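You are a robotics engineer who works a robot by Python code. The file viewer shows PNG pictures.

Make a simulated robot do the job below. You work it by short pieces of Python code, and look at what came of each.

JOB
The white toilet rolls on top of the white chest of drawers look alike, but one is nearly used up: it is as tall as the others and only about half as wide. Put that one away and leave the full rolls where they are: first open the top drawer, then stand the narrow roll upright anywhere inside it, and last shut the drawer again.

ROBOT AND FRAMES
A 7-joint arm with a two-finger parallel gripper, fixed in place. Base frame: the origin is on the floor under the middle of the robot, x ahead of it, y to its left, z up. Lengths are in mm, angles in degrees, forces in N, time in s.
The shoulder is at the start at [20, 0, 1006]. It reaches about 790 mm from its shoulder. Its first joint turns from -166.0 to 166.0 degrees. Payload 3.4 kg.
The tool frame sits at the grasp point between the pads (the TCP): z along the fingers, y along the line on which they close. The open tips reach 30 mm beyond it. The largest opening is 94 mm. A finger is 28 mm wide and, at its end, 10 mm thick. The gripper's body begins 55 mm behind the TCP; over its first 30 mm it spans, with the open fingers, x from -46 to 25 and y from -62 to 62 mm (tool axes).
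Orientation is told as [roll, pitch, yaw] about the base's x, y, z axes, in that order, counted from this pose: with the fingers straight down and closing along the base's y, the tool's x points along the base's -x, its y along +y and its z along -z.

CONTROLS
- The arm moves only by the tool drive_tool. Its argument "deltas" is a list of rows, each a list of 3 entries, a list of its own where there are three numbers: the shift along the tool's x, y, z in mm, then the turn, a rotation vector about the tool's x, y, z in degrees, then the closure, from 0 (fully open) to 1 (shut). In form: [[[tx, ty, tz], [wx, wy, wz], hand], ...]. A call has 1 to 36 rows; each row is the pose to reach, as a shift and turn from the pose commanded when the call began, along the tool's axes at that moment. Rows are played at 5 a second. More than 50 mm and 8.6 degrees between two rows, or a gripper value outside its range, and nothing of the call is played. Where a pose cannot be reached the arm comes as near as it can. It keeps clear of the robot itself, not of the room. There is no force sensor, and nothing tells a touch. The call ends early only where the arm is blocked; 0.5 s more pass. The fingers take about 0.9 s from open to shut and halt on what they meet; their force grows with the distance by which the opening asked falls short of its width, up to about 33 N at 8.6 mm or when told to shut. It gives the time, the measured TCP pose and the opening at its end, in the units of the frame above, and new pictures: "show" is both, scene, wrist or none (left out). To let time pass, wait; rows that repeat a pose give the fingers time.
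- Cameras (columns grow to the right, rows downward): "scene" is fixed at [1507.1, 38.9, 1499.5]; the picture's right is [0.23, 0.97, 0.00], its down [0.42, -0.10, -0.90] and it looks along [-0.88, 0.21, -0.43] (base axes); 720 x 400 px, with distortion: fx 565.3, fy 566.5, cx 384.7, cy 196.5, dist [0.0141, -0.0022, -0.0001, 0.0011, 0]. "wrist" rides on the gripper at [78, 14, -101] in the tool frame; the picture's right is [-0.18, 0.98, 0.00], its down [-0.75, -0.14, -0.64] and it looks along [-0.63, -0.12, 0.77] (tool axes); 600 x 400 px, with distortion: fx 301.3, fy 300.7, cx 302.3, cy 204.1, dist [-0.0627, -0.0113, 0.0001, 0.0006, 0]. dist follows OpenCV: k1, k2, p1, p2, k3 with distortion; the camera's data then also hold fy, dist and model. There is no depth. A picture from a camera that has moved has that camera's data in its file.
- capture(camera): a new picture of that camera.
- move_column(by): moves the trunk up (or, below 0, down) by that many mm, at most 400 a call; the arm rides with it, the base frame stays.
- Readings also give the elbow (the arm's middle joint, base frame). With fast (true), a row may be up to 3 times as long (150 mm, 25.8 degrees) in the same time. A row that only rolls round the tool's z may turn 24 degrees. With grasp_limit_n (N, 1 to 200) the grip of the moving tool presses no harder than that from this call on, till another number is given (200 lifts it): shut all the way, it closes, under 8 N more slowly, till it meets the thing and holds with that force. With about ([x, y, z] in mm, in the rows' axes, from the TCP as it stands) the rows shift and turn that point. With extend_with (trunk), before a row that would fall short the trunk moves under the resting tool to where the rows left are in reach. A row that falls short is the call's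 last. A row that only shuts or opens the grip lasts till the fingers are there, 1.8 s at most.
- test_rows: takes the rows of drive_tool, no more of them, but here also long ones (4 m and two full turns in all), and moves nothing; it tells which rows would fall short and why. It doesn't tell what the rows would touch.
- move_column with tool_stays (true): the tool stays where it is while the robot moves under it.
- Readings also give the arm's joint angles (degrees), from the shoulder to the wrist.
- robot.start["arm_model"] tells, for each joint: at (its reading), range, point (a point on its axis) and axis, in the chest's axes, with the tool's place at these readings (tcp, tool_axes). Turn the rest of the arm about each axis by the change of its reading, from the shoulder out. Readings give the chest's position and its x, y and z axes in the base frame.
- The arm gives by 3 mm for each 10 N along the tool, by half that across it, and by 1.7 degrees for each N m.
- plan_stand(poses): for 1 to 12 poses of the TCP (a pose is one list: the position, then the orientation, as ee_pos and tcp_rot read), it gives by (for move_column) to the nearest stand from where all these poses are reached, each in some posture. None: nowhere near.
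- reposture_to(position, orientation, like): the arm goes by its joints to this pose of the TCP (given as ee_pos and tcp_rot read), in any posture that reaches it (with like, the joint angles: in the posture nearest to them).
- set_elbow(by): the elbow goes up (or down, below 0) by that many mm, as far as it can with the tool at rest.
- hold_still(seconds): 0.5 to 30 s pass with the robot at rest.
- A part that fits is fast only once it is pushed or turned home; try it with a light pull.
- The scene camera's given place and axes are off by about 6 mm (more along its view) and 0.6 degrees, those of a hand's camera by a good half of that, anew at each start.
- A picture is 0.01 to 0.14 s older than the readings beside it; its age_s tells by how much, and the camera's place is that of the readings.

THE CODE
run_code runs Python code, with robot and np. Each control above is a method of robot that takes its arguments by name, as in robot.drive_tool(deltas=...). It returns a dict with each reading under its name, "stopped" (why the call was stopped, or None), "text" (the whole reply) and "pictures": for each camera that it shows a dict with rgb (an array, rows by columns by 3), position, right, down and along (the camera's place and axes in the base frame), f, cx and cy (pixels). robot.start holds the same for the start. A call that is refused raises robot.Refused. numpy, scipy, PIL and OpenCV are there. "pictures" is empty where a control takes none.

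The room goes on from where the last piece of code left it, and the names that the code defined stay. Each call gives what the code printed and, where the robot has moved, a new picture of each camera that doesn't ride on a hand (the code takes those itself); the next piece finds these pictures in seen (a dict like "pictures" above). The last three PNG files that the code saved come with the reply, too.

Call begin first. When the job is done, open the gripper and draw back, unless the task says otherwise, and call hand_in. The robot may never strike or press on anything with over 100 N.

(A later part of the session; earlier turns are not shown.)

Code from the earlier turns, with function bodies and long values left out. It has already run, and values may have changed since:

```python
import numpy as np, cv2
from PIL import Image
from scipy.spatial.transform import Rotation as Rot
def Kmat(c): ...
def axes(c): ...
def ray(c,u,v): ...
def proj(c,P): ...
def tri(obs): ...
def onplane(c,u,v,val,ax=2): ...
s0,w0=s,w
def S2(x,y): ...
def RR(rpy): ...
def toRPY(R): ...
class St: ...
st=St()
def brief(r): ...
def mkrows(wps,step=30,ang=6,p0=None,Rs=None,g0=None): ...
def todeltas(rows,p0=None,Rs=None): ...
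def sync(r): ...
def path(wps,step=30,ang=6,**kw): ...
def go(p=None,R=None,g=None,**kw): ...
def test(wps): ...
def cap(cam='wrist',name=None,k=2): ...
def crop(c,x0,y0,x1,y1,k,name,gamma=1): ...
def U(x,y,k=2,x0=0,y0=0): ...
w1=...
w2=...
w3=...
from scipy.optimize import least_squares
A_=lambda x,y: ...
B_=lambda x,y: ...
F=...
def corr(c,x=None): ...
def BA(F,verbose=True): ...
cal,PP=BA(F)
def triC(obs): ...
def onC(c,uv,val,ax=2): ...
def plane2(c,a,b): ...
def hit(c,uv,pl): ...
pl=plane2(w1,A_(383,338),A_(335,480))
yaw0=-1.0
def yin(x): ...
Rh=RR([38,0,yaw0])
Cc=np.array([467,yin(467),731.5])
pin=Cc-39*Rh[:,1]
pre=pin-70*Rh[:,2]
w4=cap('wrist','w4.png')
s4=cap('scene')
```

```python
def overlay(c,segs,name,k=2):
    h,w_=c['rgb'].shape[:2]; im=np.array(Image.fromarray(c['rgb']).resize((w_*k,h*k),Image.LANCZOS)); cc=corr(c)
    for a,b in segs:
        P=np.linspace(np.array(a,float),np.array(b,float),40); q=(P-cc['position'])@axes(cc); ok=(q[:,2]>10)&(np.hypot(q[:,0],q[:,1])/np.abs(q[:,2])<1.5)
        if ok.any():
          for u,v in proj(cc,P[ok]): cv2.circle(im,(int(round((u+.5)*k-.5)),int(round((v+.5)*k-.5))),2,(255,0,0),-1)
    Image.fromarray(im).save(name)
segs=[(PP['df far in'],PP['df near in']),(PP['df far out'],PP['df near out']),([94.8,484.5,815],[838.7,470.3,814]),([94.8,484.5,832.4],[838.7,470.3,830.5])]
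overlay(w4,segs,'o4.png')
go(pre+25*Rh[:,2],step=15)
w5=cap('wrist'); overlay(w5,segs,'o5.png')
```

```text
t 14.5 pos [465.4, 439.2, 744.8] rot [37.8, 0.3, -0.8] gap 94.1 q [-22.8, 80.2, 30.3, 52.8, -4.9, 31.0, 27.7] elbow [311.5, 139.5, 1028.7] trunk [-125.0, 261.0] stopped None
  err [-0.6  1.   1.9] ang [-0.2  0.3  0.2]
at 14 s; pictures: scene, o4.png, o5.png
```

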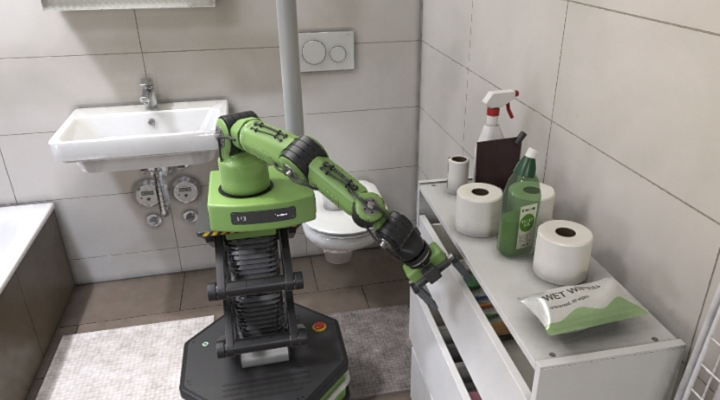

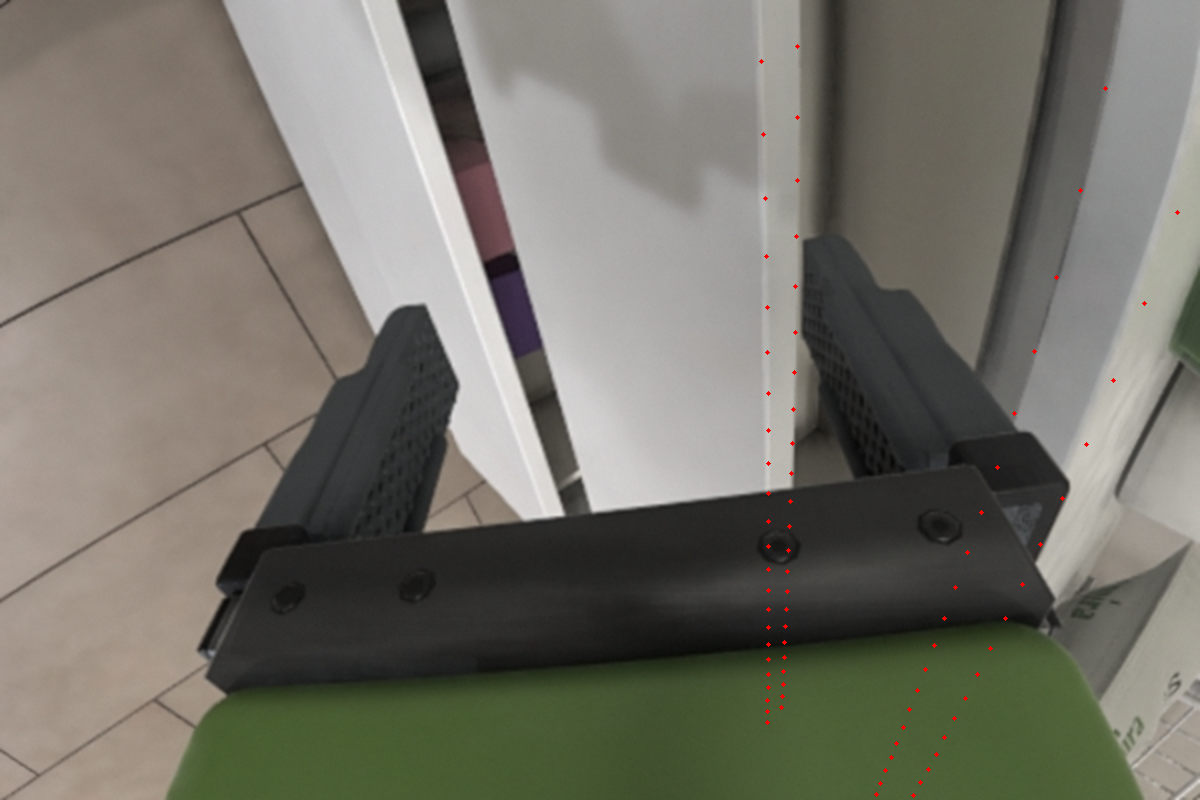

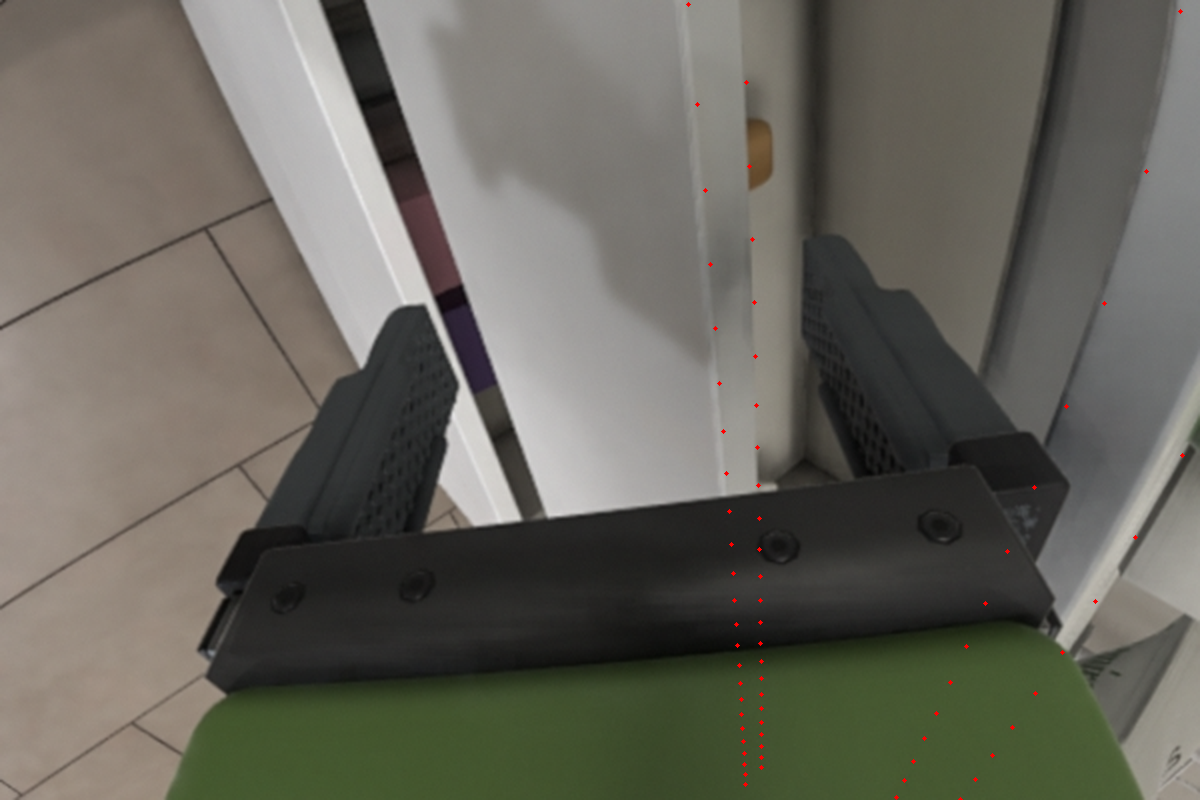

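```python
out=np.array([np.sin(np.radians(yaw0)),-np.cos(np.radians(yaw0)),0.])  # pull direction
print(out)
go(pin-1*Rh[:,1],step=10)
w6=cap('wrist'); overlay(w6,segs,'o6.png')
if np.linalg.norm(np.array(st.last['ee_pos'])-st.p)<4:
    go(st.p+40*out,step=5)
    w7=cap('wrist'); overlay(w7,segs,'o7.png')
```

```text
[-0.01745241 -0.9998477   0.        ]
t 16.0 pos [466.3, 465.8, 707.7] rot [37.8, 0.2, -0.8] gap 94.1 q [-28.9, 90.6, 30.7, 34.5, -4.3, 37.2, 27.4] elbow [295.2, 169.2, 972.5] trunk [-125.0, 261.0] stopped None
  err [-0.1  0.7  0.8] ang [-0.2  0.2  0.2]
t 18.2 pos [465.5, 425.9, 709.6] rot [37.9, 0.1, -0.7] gap 94.1 q [-21.6, 84.0, 29.3, 53.0, -6.6, 28.1, 25.5] elbow [314.7, 134.5, 1007.2] trunk [-125.0, 261.0] stopped None
  err [-0.3  0.7  2.7] ang [-0.1  0.1  0.3]
at 18 s; pictures: scene, o6.png, o7.png
```

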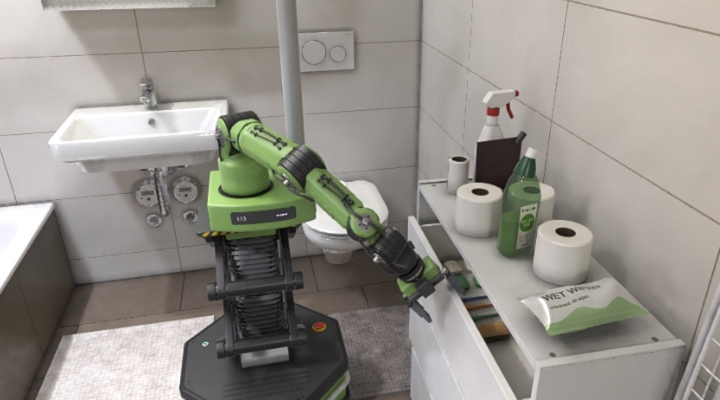

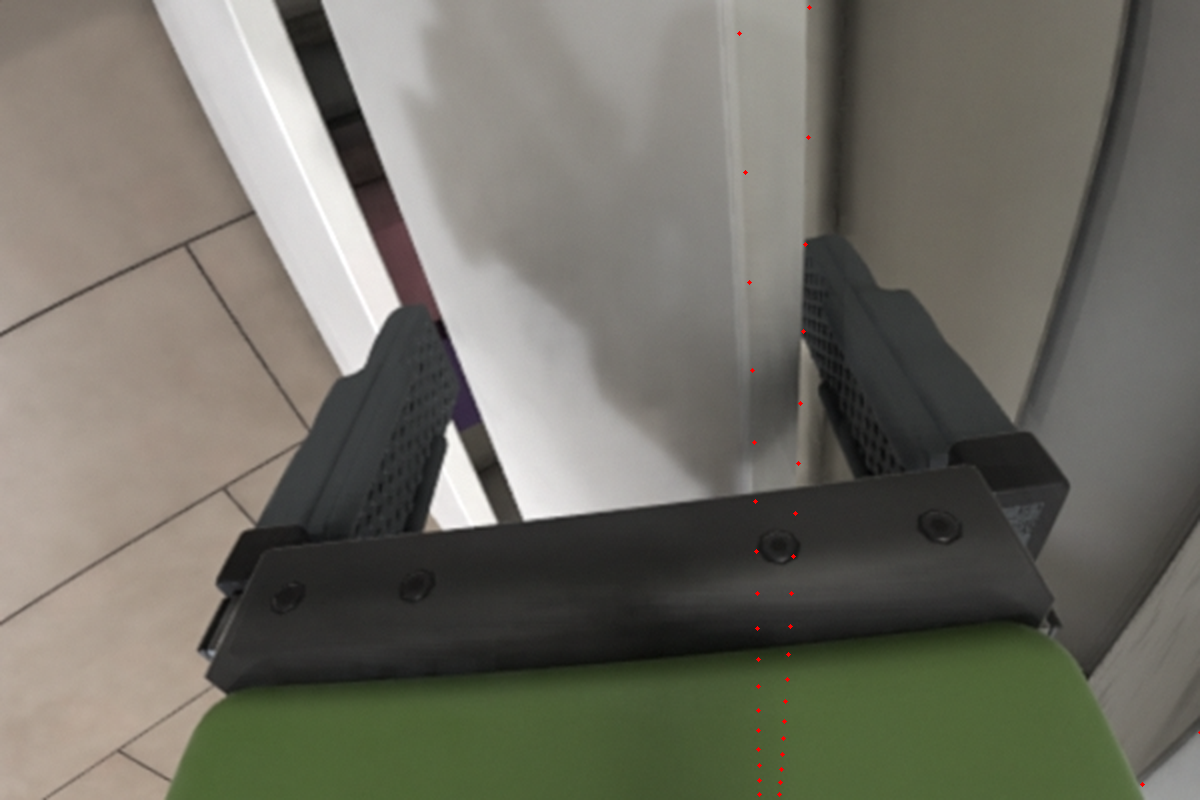

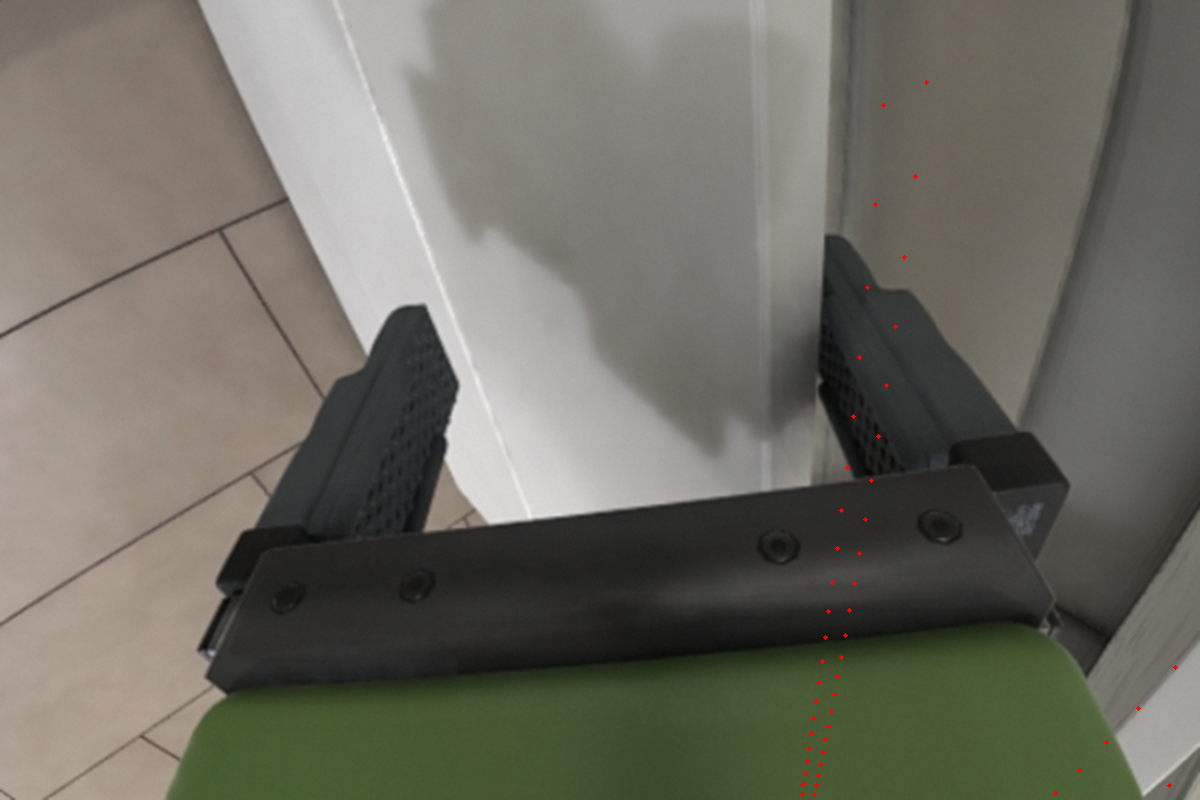

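```python
def err(): return np.array(st.last['ee_pos'])-st.p
for d in (40,40,20,10,10,10):
    go(st.p+d*out,step=6)
    e=err()
    if e[1]>3 or e[2]>5 or st.last['stopped']: print('resist'); break
w8=cap('wrist','w8.png')
```

```text
t 20.0 pos [464.1, 385.5, 710.2] rot [37.9, 0.1, -0.7] gap 94.1 q [-15.9, 80.3, 28.0, 63.8, -9.0, 23.5, 23.0] elbow [323.5, 104.6, 1032.2] trunk [-125.0, 261.0] stopped None
  err [-1.   0.3  3.3] ang [-0.1  0.1  0.3]
t 21.8 pos [462.9, 344.3, 708.7] rot [37.9, 0.1, -0.7] gap 94.1 q [-10.7, 77.6, 26.6, 72.0, -11.4, 20.6, 20.1] elbow [331.3, 75.5, 1045.5] trunk [-125.0, 261.0] stopped None
  err [-1.5 -0.9  1.8] ang [-0.1  0.1  0.3]
t 22.9 pos [463.3, 324.9, 708.4] rot [38.1, 0.2, -0.6] gap 94.1 q [-8.1, 76.5, 25.7, 75.3, -12.8, 19.6, 18.4] elbow [336.5, 59.8, 1051.4] trunk [-125.0, 261.0] stopped None
  err [-0.7 -0.3  1.5] ang [0.1 0.2 0.4]
t 23.5 pos [462.8, 314.0, 709.0] rot [37.9, 0.1, -0.7] gap 94.1 q [-6.9, 75.9, 25.3, 77.0, -13.2, 19.2, 17.7] elbow [335.8, 54.1, 1054.3] trunk [-125.0, 261.0] stopped None
  err [-1.  -1.2  2.1] ang [-0.1  0.1  0.3]
t 24.3 pos [462.4, 304.8, 708.8] rot [37.9, 0.2, -0.9] gap 94.1 q [-5.7, 75.3, 24.9, 78.6, -13.8, 18.7, 16.9] elbow [334.0, 45.2, 1059.6] trunk [-125.0, 261.0] stopped None
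  err [-1.3 -0.4  1.9] ang [-0.1  0.2  0.1]
t 24.9 pos [462.2, 294.6, 708.9] rot [37.9, 0.1, -0.7] gap 94.1 q [-4.6, 74.9, 24.5, 79.7, -14.4, 18.6, 16.1] elbow [337.7, 38.6, 1057.8] trunk [-125.0, 261.0] stopped None
  err [-1.3 -0.6  2. ] ang [-0.1  0.1  0.3]
at 25 s; pictures: scene, w8.png
```

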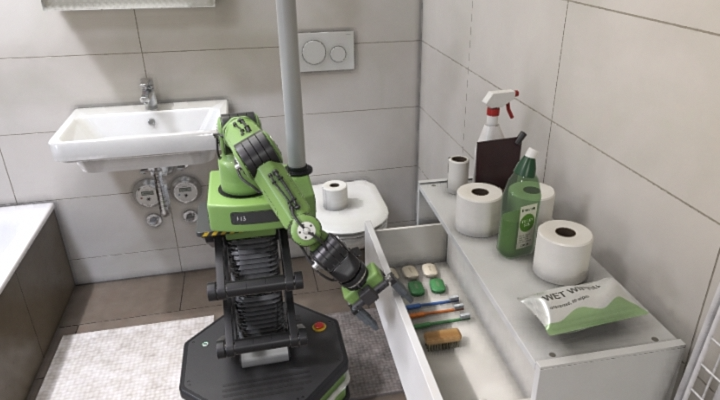

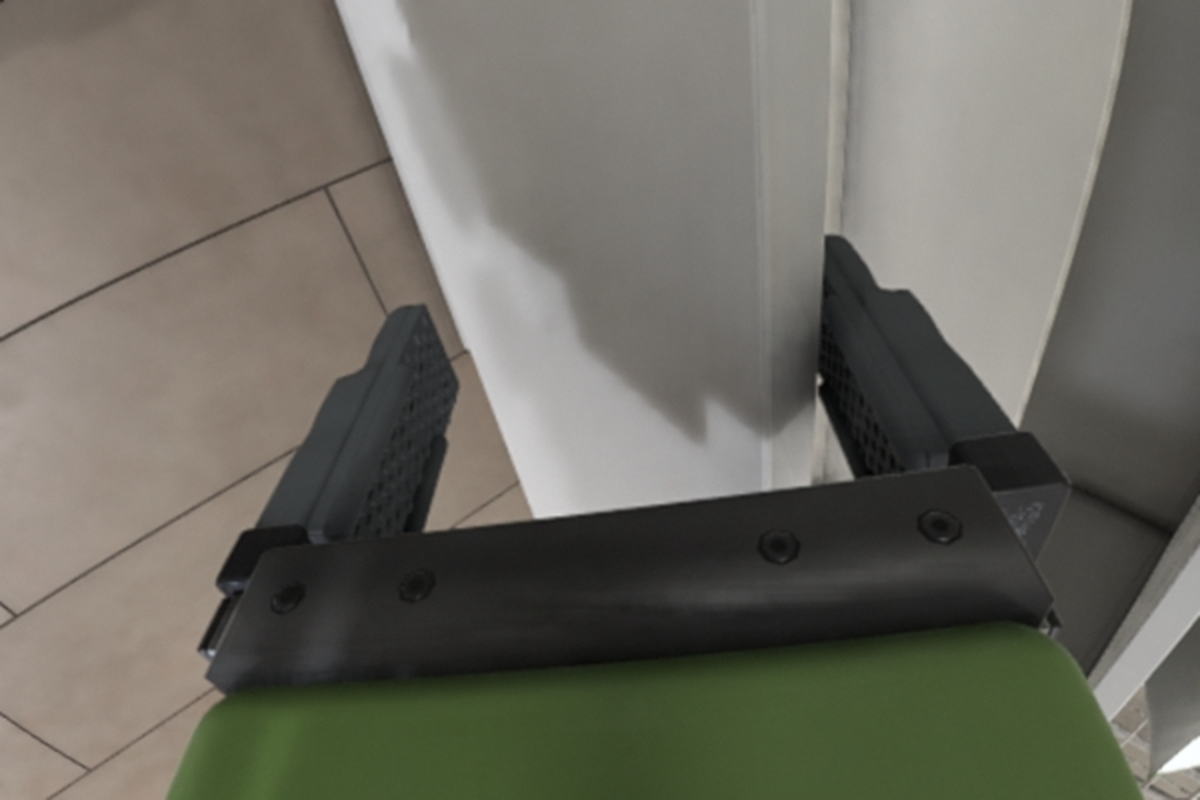

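```python
for d in (6,6,6,6,6,6):
    go(st.p+d*out,step=3)
    e=err()
    if e[1]>1.5 or e[2]>4 or st.last['stopped']: print('resist'); break
```

```text
t 25.9 pos [461.5, 288.3, 708.6] rot [37.9, 0.1, -0.6] gap 94.1 q [-3.9, 74.7, 24.2, 80.4, -14.8, 18.6, 15.5] elbow [338.9, 36.3, 1060.1] trunk [-125.0, 261.0] stopped None
  err [-1.9 -0.9  1.7] ang [-0.1  0.1  0.4]
t 26.8 pos [463.7, 283.3, 709.1] rot [37.9, 0.1, -0.7] gap 94.1 q [-3.2, 74.5, 24.0, 81.0, -15.1, 18.5, 15.1] elbow [338.4, 27.2, 1063.4] trunk [-125.0, 261.0] stopped None
  err [0.4 0.1 2.2] ang [-0.1  0.1  0.3]
t 27.8 pos [462.7, 276.0, 707.9] rot [37.9, 0.1, -0.7] gap 94.1 q [-2.4, 74.2, 23.7, 81.8, -15.5, 18.4, 14.5] elbow [337.3, 26.4, 1064.7] trunk [-125.0, 261.0] stopped None
  err [-0.5 -1.2  1. ] ang [-0.1  0.1  0.3]
t 28.9 pos [463.2, 270.8, 708.6] rot [37.9, 0.1, -0.7] gap 94.1 q [-1.7, 74.0, 23.4, 82.3, -15.9, 18.5, 14.0] elbow [337.6, 22.9, 1063.0] trunk [-125.0, 261.0] stopped None
  err [ 0.1 -0.4  1.7] ang [-0.1  0.1  0.3]
t 29.8 pos [462.5, 264.5, 708.5] rot [37.8, 0.0, -0.9] gap 94.1 q [-1.0, 73.8, 23.2, 83.1, -16.2, 18.3, 13.5] elbow [335.1, 19.2, 1066.3] trunk [-125.0, 261.0] stopped None
  err [-0.5 -0.7  1.6] ang [-0.2  0.   0.1]
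t 30.7 pos [462.4, 258.8, 708.6] rot [38.0, 0.2, -0.7] gap 94.1 q [-0.4, 73.7, 22.9, 83.4, -16.6, 18.5, 13.0] elbow [336.7, 16.8, 1068.2] trunk [-125.0, 261.0] stopped None
  err [-0.5 -0.4  1.7] ang [0.  0.2 0.3]
at 31 s; pictures: scene
```

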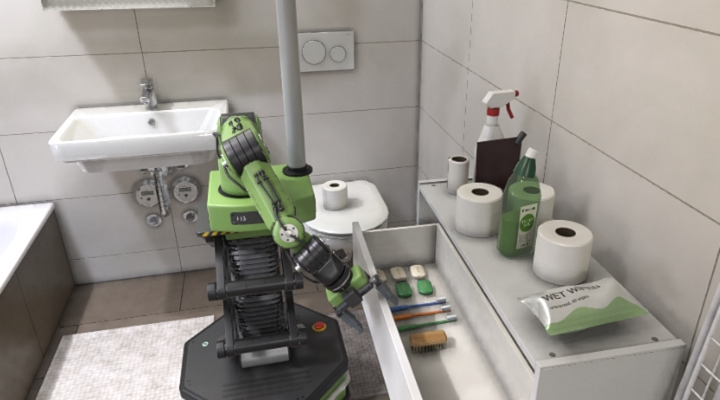

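```python
phook_end=st.p.copy()
p1=st.p+7*Rh[:,1]; p2=p1-70*Rh[:,2]
wps=[(p1,Rh,0),(p2,Rh,0),([470,250,880],RR([15,0,0]),0),([480,370,900],RR([0,10,0]),0)]
r=test(wps)
if 'would fall short' not in r['text']:
    path(wps[:2],step=12); path(wps[2:]); w9=cap('wrist','w9.png'); s9=cap('scene'); crop(s9,330,180,570,400,5,'s9.png')
```

```text
would fall short: row 4 (row 4: the arm is stretched; short by 37.0 mm and 5.0 degrees; no clear posture reaches the last pose from here; it does with the tool turned by [21.0, -21.0, -4.0] degrees about the base axes; with extend_with the robot looks for a place from which the rows are in reach)
at 31 s; pictures: scene
```

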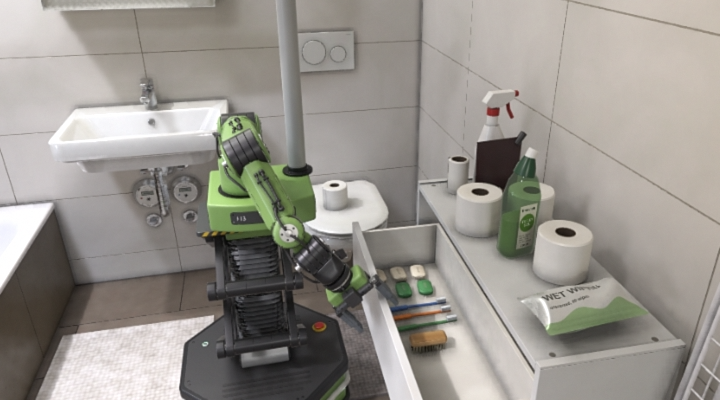

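```python
wps=[(p1,Rh,0),(p2,Rh,0),([470,250,880],RR([15,-5,0]),0),([480,350,880],RR([5,-15,0]),0)]
r=test(wps)
if 'would fall short' not in r['text']:
    path(wps[:2],step=12); path(wps[2:]); w9=cap('wrist','w9.png'); s9=cap('scene'); crop(s9,330,180,570,400,5,'s9.png')
```

```text
every row is in reach
t 32.5 pos [461.5, 219.5, 768.0] rot [37.8, 0.1, -0.9] gap 94.1 q [5.4, 63.7, 23.0, 91.4, -18.6, 21.9, 13.1] elbow [322.4, -14.8, 1119.2] trunk [-125.0, 261.0] stopped None
  err [-0.7 -2.1  1.7] ang [-0.2  0.1  0.1]
t 34.6 pos [479.3, 351.1, 880.3] rot [5.1, -15.0, -0.1] gap 94.1 q [-37.7, 54.2, 8.9, 63.2, 19.4, 46.3, 25.3] elbow [239.6, 174.7, 1163.5] trunk [-125.0, 261.0] stopped None
  err [-0.7  1.1  0.3] ang [ 0.1 -0.  -0.1]
at 35 s; pictures: scene, w9.png, s9.png
```

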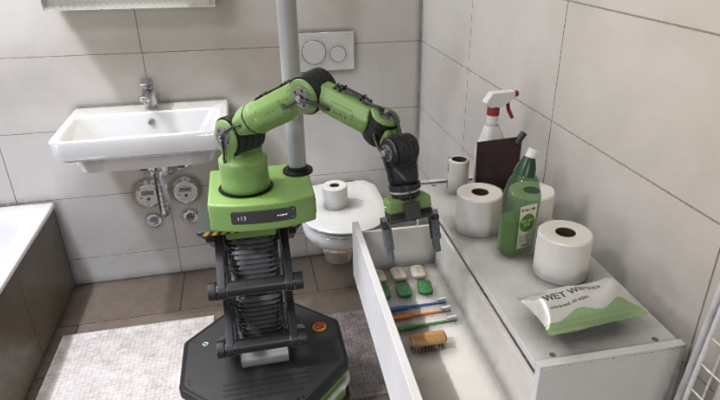

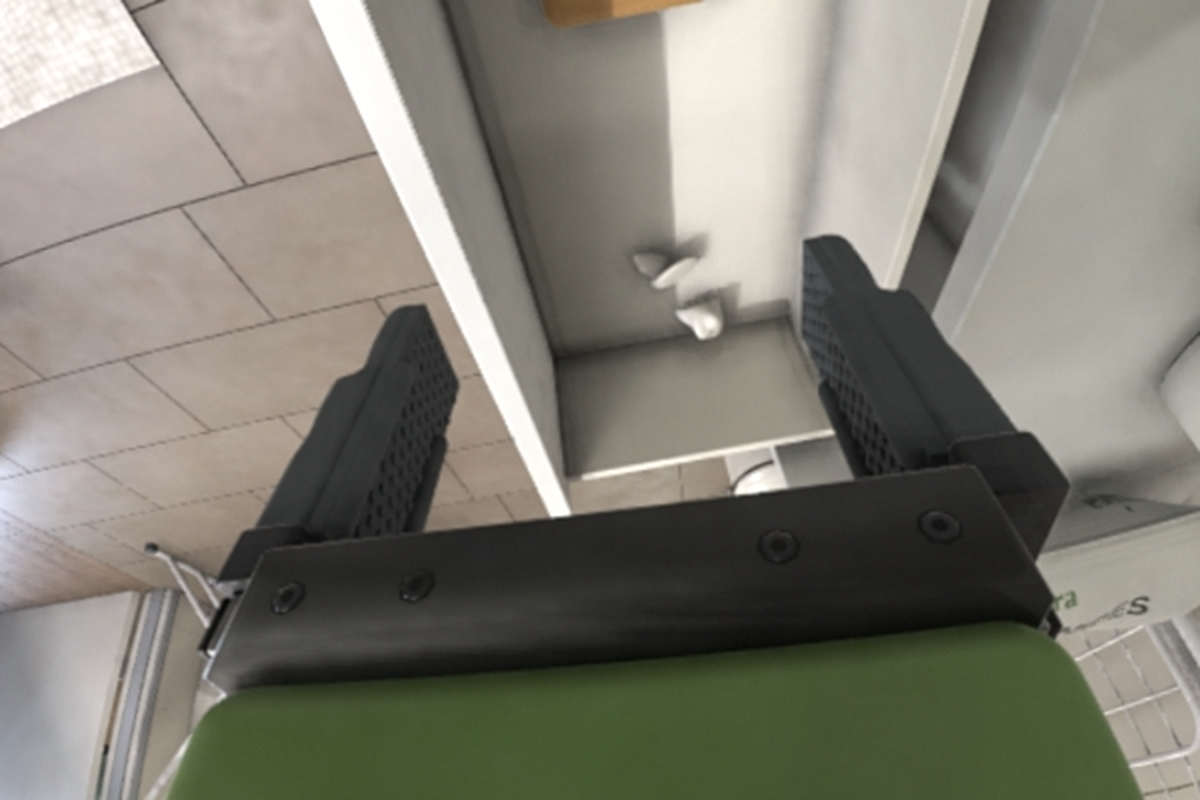

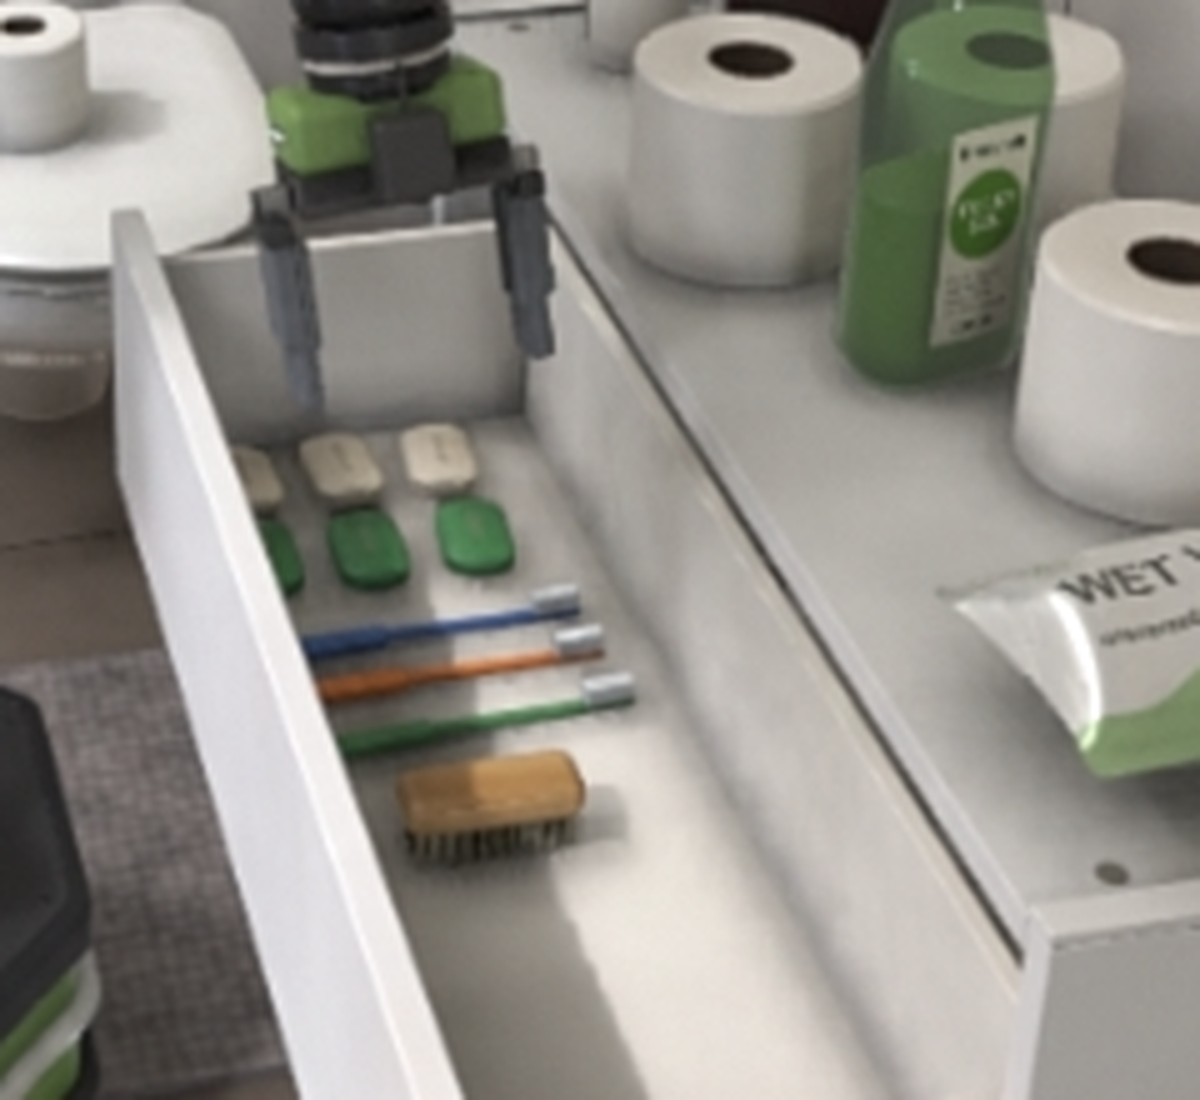

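```python
wps=[([380,370,830],RR([3,-5,0]),0)]
r=test(wps)
if 'would fall short' not in r['text']:
    path(wps); w10=cap('wrist','w10.png'); crop(w10,200,0,440,260,5,'a.png'); crop(w9,200,0,440,260,5,'b.png')
```

```text
every row is in reach
t 35.9 pos [379.3, 369.6, 832.3] rot [3.1, -5.0, -0.1] gap 94.1 q [-40.0, 53.0, 16.7, 77.8, 20.6, 42.5, 34.5] elbow [226.1, 185.4, 1173.7] trunk [-125.0, 261.0] stopped None
  err [-0.7 -0.4  2.3] ang [ 0.1 -0.  -0.1]
at 36 s; pictures: scene, w10.png, a.png, b.png
```

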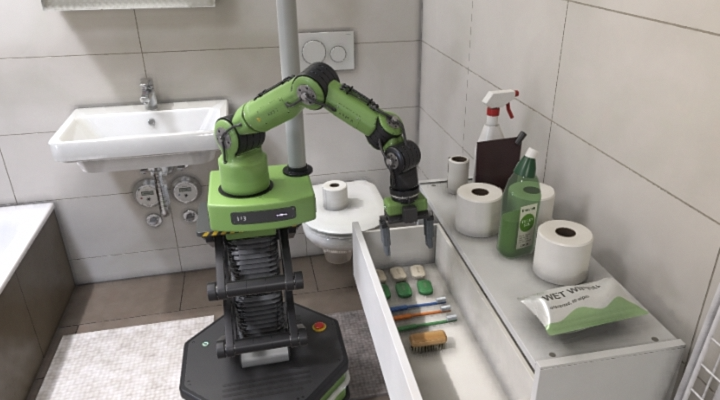

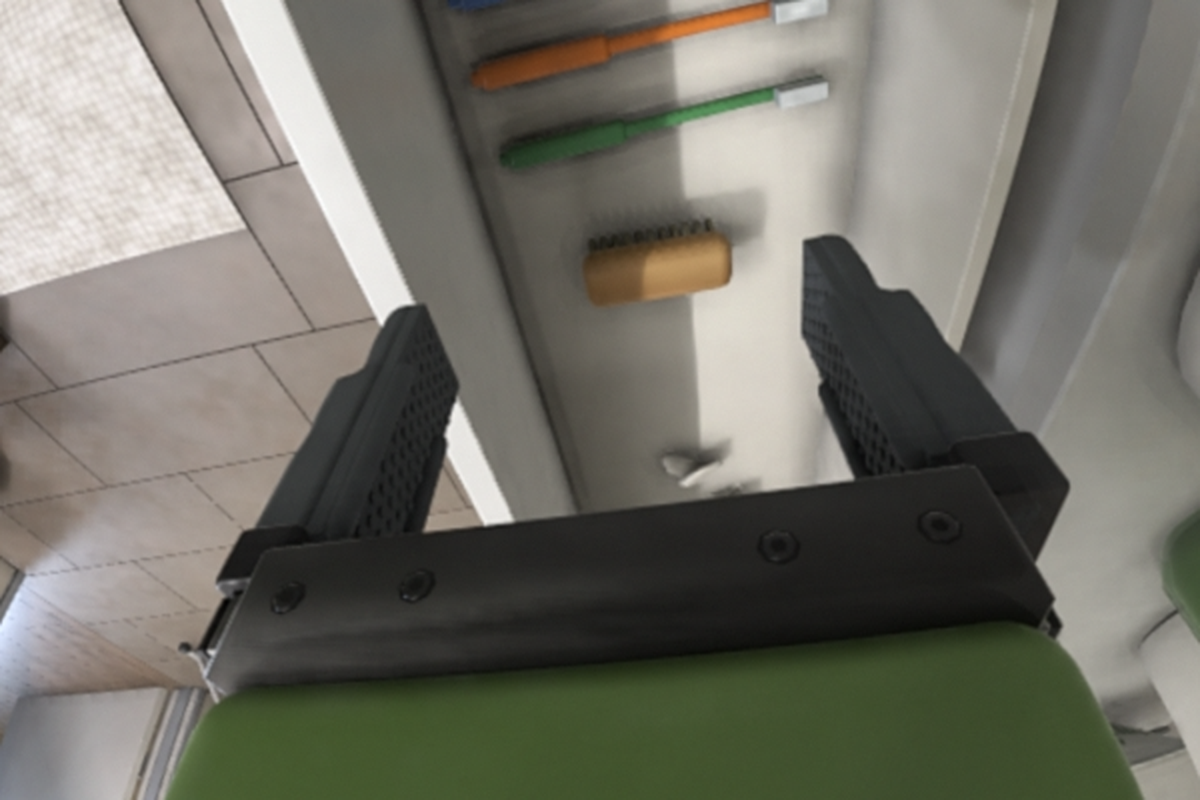

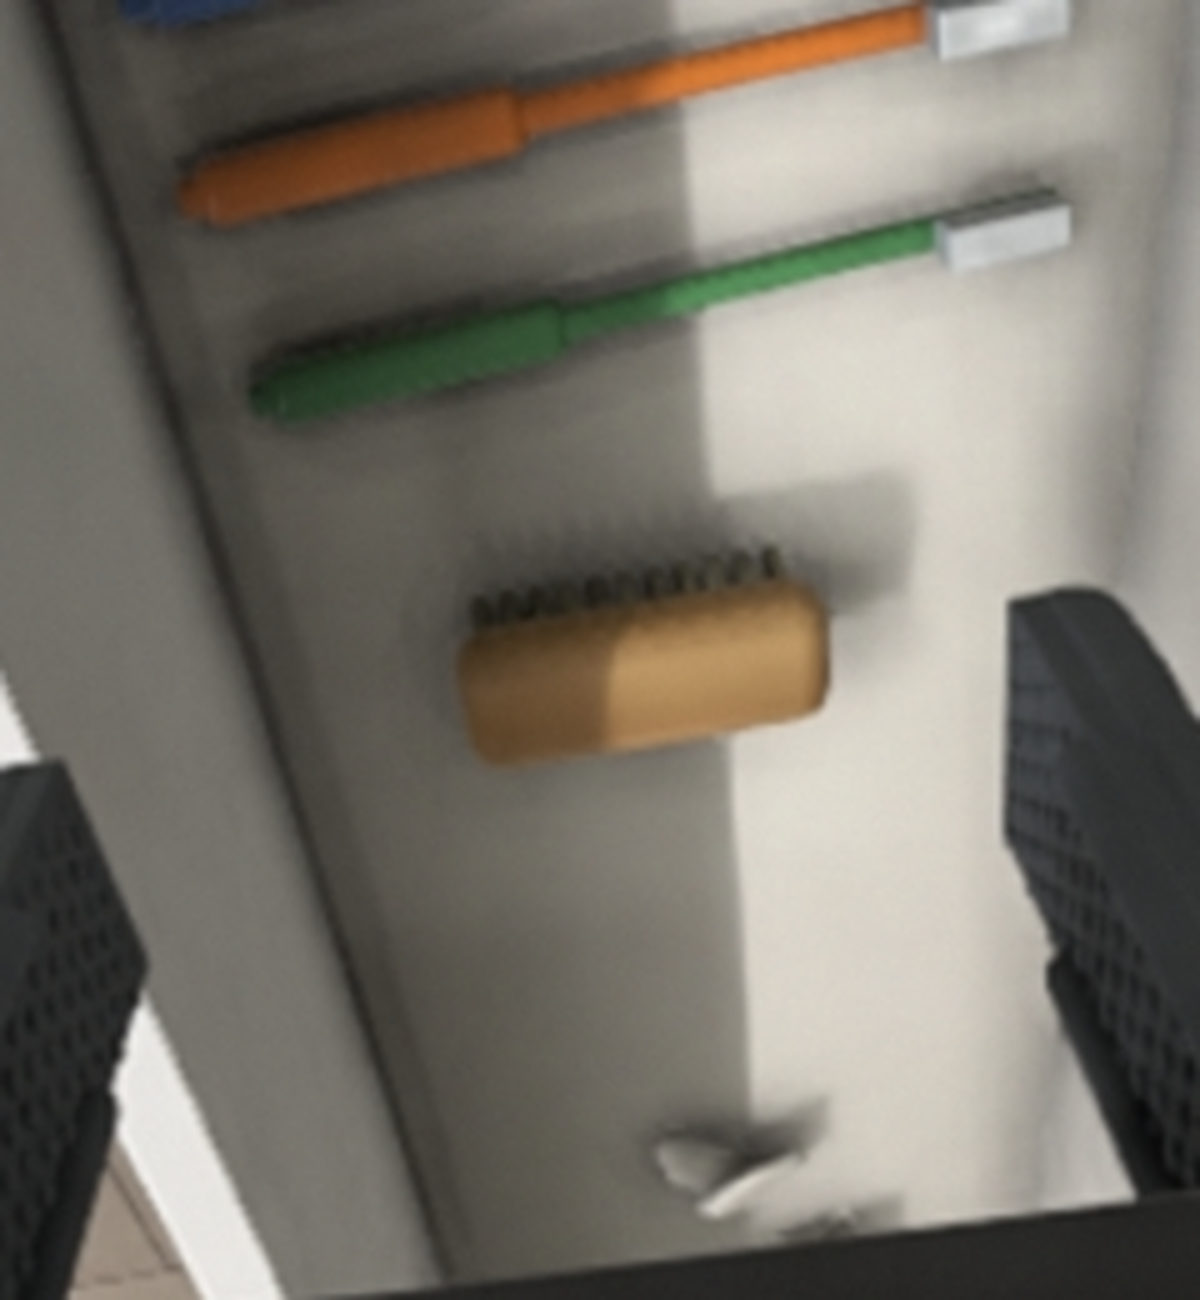

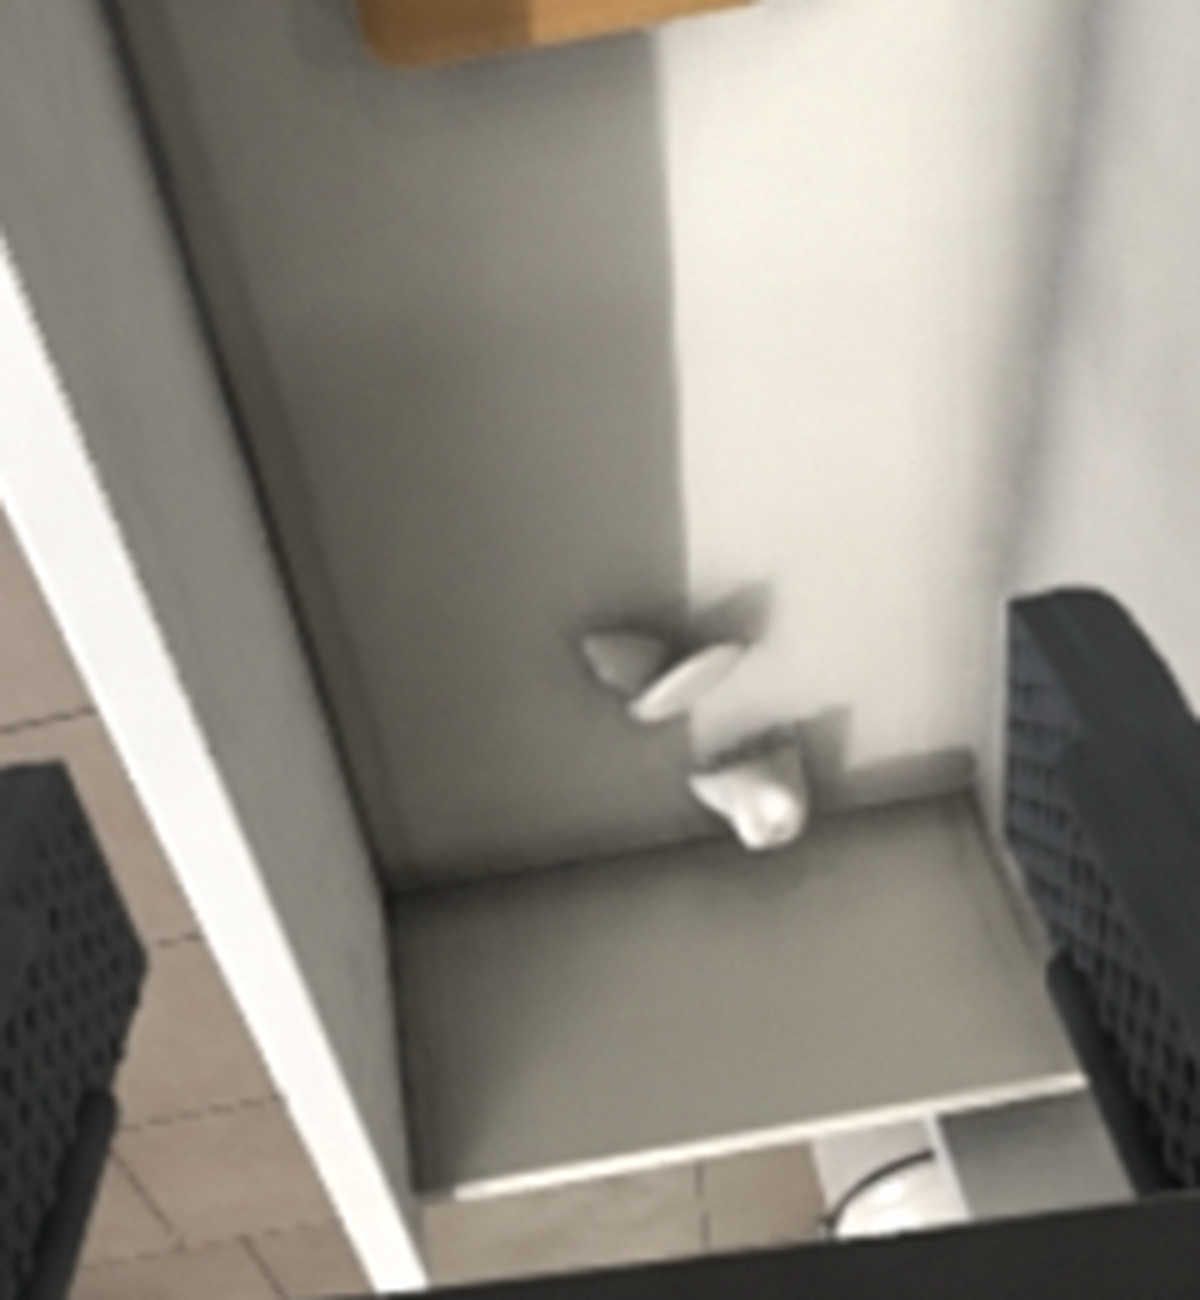

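```python
S9=lambda x,y:U(x,y,5,330,180); W=lambda x,y:U(x,y,5,200,0)
F2={
'green step':[(s9,*S9(430,728)),(w10,*W(565,325))],
'orange step':[(s9,*S9(412,675)),(w10,*W(524,118))],
'green head':[(s9,*S9(608,680)),(w10,*W(1008,240))],
'orange head':[(s9,*S9(577,631)),(w10,*W(1003,28))],
'brush c':[(s9,*S9(412,822)),(w10,*W(490,760)),(w9,*W(385,65))],
'paper tip':[(w10,*W(703,1212)),(w9,*W(635,713))],
'paper l':[(w10,*W(657,1148)),(w9,*W(585,642))],
'shadow tip':[(w10,*W(827,1098)),(w9,*W(772,583))],
'brush shadow':[(s9,*S9(622,788)),(w10,*W(912,468))],
}
F.update(F2); cal,PP=BA(F)
print('near floor corner',onC(w9,W(390,895),812,0),onC(w9,W(975,790),812,0))
print('far floor corner',onC(s9,S9(527,412),130,0))
print('front inner top',onC(w10,U(372,215),731.5),onC(w9,U(570,515),730),onC(w9,U(372,0),731),onC(s9,S9(141,211),733.5))
pl=plane2(w10,W(40,30),W(447,1270)); print('front/floor edge at y=299,296',[onC(w10,W(40,30),y,1) for y in(303,300)],[onC(w10,W(447,1270),y,1) for y in(298,295)])
```

```text
screw far [107.4 520.5 834. ] [0.4 0.5 0.4]
screw near [825.6 507.5 831.1] [0.5 0.4 0.2 0.3]
narrow [159.2 570.7 930.2] [0.4 0.8 2.5]
top far [ 77.7 484.9 838.3] [0.5 0.2 0.3]
top near [855.6 469.8 835. ] [1.3 0.4 0.7]
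df far in [ 95.6 502.3 734.5] [0.4 0.3 0. ]
df far out [ 96.6 486.1 735.2] [0.  0.1]
df near out [838.2 474.6 730.5] [0.3 0.3 1.9]
df near in [839.6 490.4 729.9] [0. 0.]
df near bot [841.8 475.3 545.4] [0.1 0. ]
panel far top [ 94.2 483.  833.6] [0.3 0.2]
panel far bot [ 88.2 490.5 810.8] [0.3 0.2]
panel near bot [839.  470.5 814.8] [0.1 0.1]
roll A [367.9 548.7 929.2] [0.2 0.1]
roll B [386.2 672.9 930.1] [0.1 0.1]
roll C [591.2 648.1 929. ] [0.5 0.4]
wipe corner [820.3 501.3 872.1] [0.8 1.2 6. ]
d2 near out [844.4 456.3 492.5] [0.1 0.1]
green step [410.8 390.  593.9] [0.5 0.2]
orange step [368.4 388.8 595. ] [0.8 0.2]
green head [407.2 483.1 605.2] [0.1 0.1]
orange head [366.4 480.7 606.7] [0.1 0. ]
brush c [503.7 354.7 616.7] [0.9 0.5 0.8]
paper tip [711.  390.8 606.7] [0.4 0.4]
paper l [691.8 379.3 590.8] [0.6 0.5]
shadow tip [689.9 440.6 583.6] [0.8 0.7]
brush shadow [464.5 468.4 584.5] [1.4 0.4]
[-0.09  0.03 -0.44  8.28 -1.58  1.75 -0.04  0.12 -0.08 -1.28 -0.36 -4.2 ]
near floor corner [812.  291.9 572.2] [812.  519.3 579.4]
far floor corner [130.  529.5 588.6]
front inner top [370.7 294.9 731.5] [833.9 285.6 730. ] [439.1 299.1 731. ] [ 95.8 301.7 733.5]
front/floor edge at y=299,296 [array([332.7, 303. , 602.5]), array([334.5, 300. , 589.3])] [array([716.6, 298. , 608.7]), array([732.9, 295. , 596.5])]
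at 36 s; pictures: none, as the robot has not moved
```

```python
Rp=RR([0,-40,90]); Pp=np.array([159.5,571,898.])
Rd=RR([0,-40,8]); Pd=np.array([565,395,650.])
print(robot.plan_stand(poses=[[*Pd.tolist(),0,-40,8],[565,395,800,0,-40,8],[500,380,900,0,-40,8]])['text'])
print(robot.plan_stand(poses=[[*Pp.tolist(),0,-40,90]])['text'])
ppre=Pp-100*Rp[:,2]
wps=[([380,350,950],RR([0,-15,10]),0),([280,420,1000],RR([0,-35,70]),0),(ppre,Rp,0),(Pp,Rp,0)]
r=test(wps)
```

```text
by: None
by: 0.0
every row is in reach
at 36 s; pictures: scene
```

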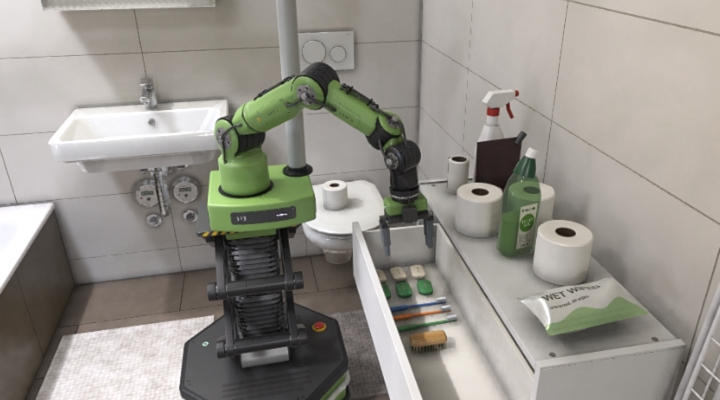

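```python
am=robot.start['arm_model']; q_at=np.array(am['at']); PT=np.array(am['point']); AX=np.array(am['axis']); AX/=np.linalg.norm(AX,axis=1)[:,None]; RG=np.array(am['range'])
def fk(q,dz=0):
    R=np.eye(3);t=np.zeros(3);pts=[]
    for i in range(7):
        pts.append(R@PT[i]+t)
        Ri=Rot.from_rotvec(AX[i]*np.radians(q[i]-q_at[i])).as_matrix()
        t=t+R@(PT[i]-Ri@PT[i]); R=R@Ri
    o=np.array([1.1,0.9,1005.6+dz])
    return R@np.array(am['tcp'])+t+o,R@np.array(am['tool_axes']).T,np.array(pts)+o
p_,R_,pts=fk(st.last['joint angles']); print(p_,toRPY(R_),st.last['ee_pos'])
def ik(p,R,dz,q0):
    def f(q):
        a,b,_=fk(q,dz); return np.r_[a-p,np.degrees(Rot.from_matrix(b@R.T).as_rotvec())*5,(q-q0)*0.003]
    r=least_squares(f,np.clip(q0,RG[:,0]+1,RG[:,1]-1),bounds=(RG[:,0],RG[:,1])); return r.x.round(0),round(float(np.linalg.norm(r.fun[:6])),1)
q0=np.array(st.last['joint angles'])
for P in ([565,395,650],[565,395,800],[500,380,900],[550,385,655]):
  for th,yw in ((40,8),(40,20),(45,10),(50,10)):
    print(P,th,yw,robot.plan_stand(poses=[[*P,0,-th,yw]])['text'],ik(np.array(P),RR([0,-th,yw]),-125,q0))
```

```text
[377.85856465 367.91700398 834.04640134] [ 3.34316416 -5.19249816 -0.12656366] [379.3, 369.6, 832.3]
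[565, 395, 650] 40 8 by: None (array([-47.,  81.,  -6.,  40.,  20.,  26.,  25.]), 0.0)
[565, 395, 650] 40 20 by: None (array([-42.,  76.,  -1.,  50.,  13.,  16.,  14.]), 0.0)
[565, 395, 650] 45 10 by: None (array([-47.,  78.,  -4.,  48.,  23.,  15.,  24.]), 0.0)
[565, 395, 650] 50 10 by: -100.0 (array([-48.,  78.,  -4.,  52.,  25.,   7.,  26.]), 0.0)
[565, 395, 800] 40 8 by: None (array([-48.,  66., -10.,  40.,  19.,  41.,  21.]), 0.0)
[565, 395, 800] 40 20 by: 0.0 (array([-42.,  60.,  -2.,  50.,  14.,  31.,  10.]), 0.0)
[565, 395, 800] 45 10 by: 0.0 (array([-48.,  62.,  -6.,  50.,  23.,  28.,  18.]), 0.0)
[565, 395, 800] 50 10 by: 0.0 (array([-48.,  60.,  -4.,  56.,  26.,  19.,  19.]), 0.0)
[500, 380, 900] 40 8 by: 0.0 (array([-52.,  46.,  -6.,  59.,  28.,  40.,  16.]), 0.0)
[500, 380, 900] 40 20 by: 0.0 (array([-46.,  41.,   1.,  67.,  21.,  33.,   9.]), 0.0)
[500, 380, 900] 45 10 by: 0.0 (array([-52.,  43.,  -2.,  67.,  31.,  30.,  15.]), 0.0)
[500, 380, 900] 50 10 by: 0.0 (array([-52.,  42.,  -0.,  72.,  33.,  21.,  17.]), 0.0)
[550, 385, 655] 40 8 by: -100.0 (array([-46.,  75.,  -2.,  52.,  23.,  19.,  24.]), 0.0)
[550, 385, 655] 40 20 by: -100.0 (array([-42.,  71.,   1.,  60.,  15.,  10.,  14.]), 0.0)
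[550, 385, 655] 45 10 by: -100.0 (array([-47.,  73.,  -1.,  59.,  24.,   9.,  24.]), 0.0)
[550, 385, 655] 50 10 by: -100.0 (array([-48.,  74.,  -2.,  62.,  27.,   1.,  27.]), 0.0)
at 36 s; pictures: scene
```

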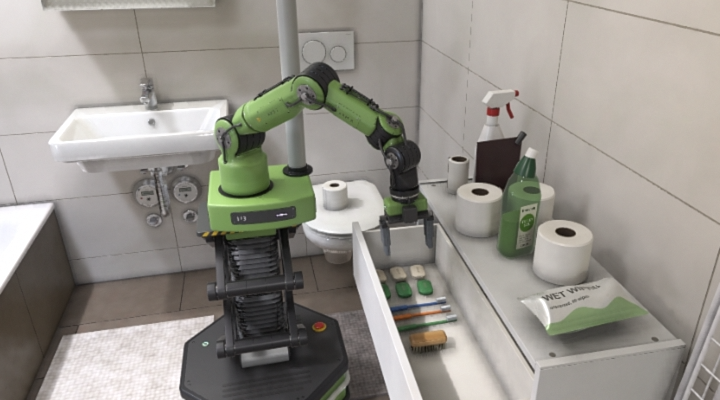

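```python
path([([380,350,950],RR([0,-15,10]),0),([350,370,990],RR([0,-35,50]),0)])
r=robot.move_column(by=-115,tool_stays=True); brief(r); print(r['text'])
st.last=r; print(err())
Rd=RR([0,-40,10]); Pd=np.array([555,388,650.])
wps=[([280,420,1000],RR([0,-40,75]),0),(ppre,Rp,0),(Pp,Rp,0),(Pp+[0,0,40],Rp,0),([165,430,950],Rp,0),([400,370,940],RR([0,-40,45]),0),([540,380,880],Rd,0),(Pd+[0,0,150],Rd,0),(Pd,Rd,0),(Pd-80*Rd[:,2],Rd,0)]
r=test(wps)
```

```text
t 39.0 pos [349.5, 371.0, 991.9] rot [-0.3, -35.2, 50.1] gap 94.1 q [-38.7, 22.1, 13.0, 106.5, 4.8, 16.4, -3.6] elbow [134.3, 101.3, 1291.7] trunk [-125.0, 261.0] stopped None
  err [-0.5  1.   1.9] ang [-0.  -0.3 -0.1]
t 41.3 pos [349.7, 368.8, 992.1] rot [-0.2, -35.2, 50.0] gap 94.1 q [-38.4, 15.4, 13.5, 90.0, 5.1, 39.5, -4.2] elbow [106.5, 80.7, 1195.3] trunk [-10.0, 376.0] stopped None
time: 41.3
ee_pos: [349.7, 368.8, 992.1]
tcp_rot: [-0.2, -35.2, 50.0]
finger_gap: 94.1
joint angles: [-38.4, 15.4, 13.5, 90.0, 5.1, 39.5, -4.2]
elbow: [106.5, 80.7, 1195.3]
trunk travel left (down, up): [-10.0, 376.0]
chest position: [0.4, 0.6, 892.1]
chest axes: [[1.0, 0.0, -0.001], [0.0, 1.0, -0.0016], [0.001, 0.0016, 1.0]]
[-0.3 -1.2  2.1]
every row is in reach
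at 41 s; pictures: scene
```

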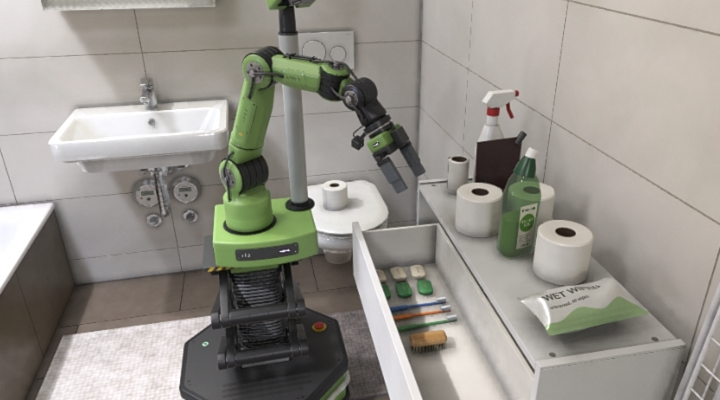

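```python
path([([280,420,1000],RR([0,-40,75]),0),([160,460,985],Rp,0)])
w11=cap('wrist')
def circ(c,r,z,n=16):
    a=np.linspace(0,2*np.pi,n+1); P=np.c_[c[0]+r*np.cos(a),c[1]+r*np.sin(a),np.full(n+1,z)]; return P
def ovp(c,P,name,k=2,box=None):
    im=c['rgb']; x0=y0=0
    if box: x0,y0,x1,y1=box; im=im[y0:y1,x0:x1]
    im=np.array(Image.fromarray(im).resize((im.shape[1]*k,im.shape[0]*k),Image.LANCZOS))
    for u,v in proj(corr(c),P): cv2.circle(im,(int(round((u-x0+.5)*k-.5)),int(round((v-y0+.5)*k-.5))),2,(255,0,0),-1)
    Image.fromarray(im).save(name)
ovp(w11,np.r_[circ([159.5,571],28,930),circ([159.5,571],28,833.5)],'o.png')
go(ppre,Rp,step=15); w12=cap('wrist'); ovp(w12,np.r_[circ([159.5,571],28,930),circ([159.5,571],28,833.5)],'o2.png')
```

```text
t 43.9 pos [157.7, 458.1, 986.7] rot [-0.5, -40.3, 90.1] gap 94.1 q [-45.2, 13.0, 24.6, 98.6, -10.3, 31.4, -14.2] elbow [82.4, 83.4, 1198.5] trunk [-10.0, 376.0] stopped None
  err [-2.3 -1.9  1.7] ang [ 0.3 -0.4 -0.2]
t 45.2 pos [158.7, 504.7, 976.5] rot [-0.2, -40.0, 90.0] gap 94.1 q [-51.4, 21.3, 24.7, 89.0, -3.4, 32.9, -15.6] elbow [98.9, 123.6, 1184.3] trunk [-10.0, 376.0] stopped None
  err [-0.8 -2.   1.9] ang [ 0.  -0.2 -0.1]
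at 45 s; pictures: scene, o.png, o2.png
```

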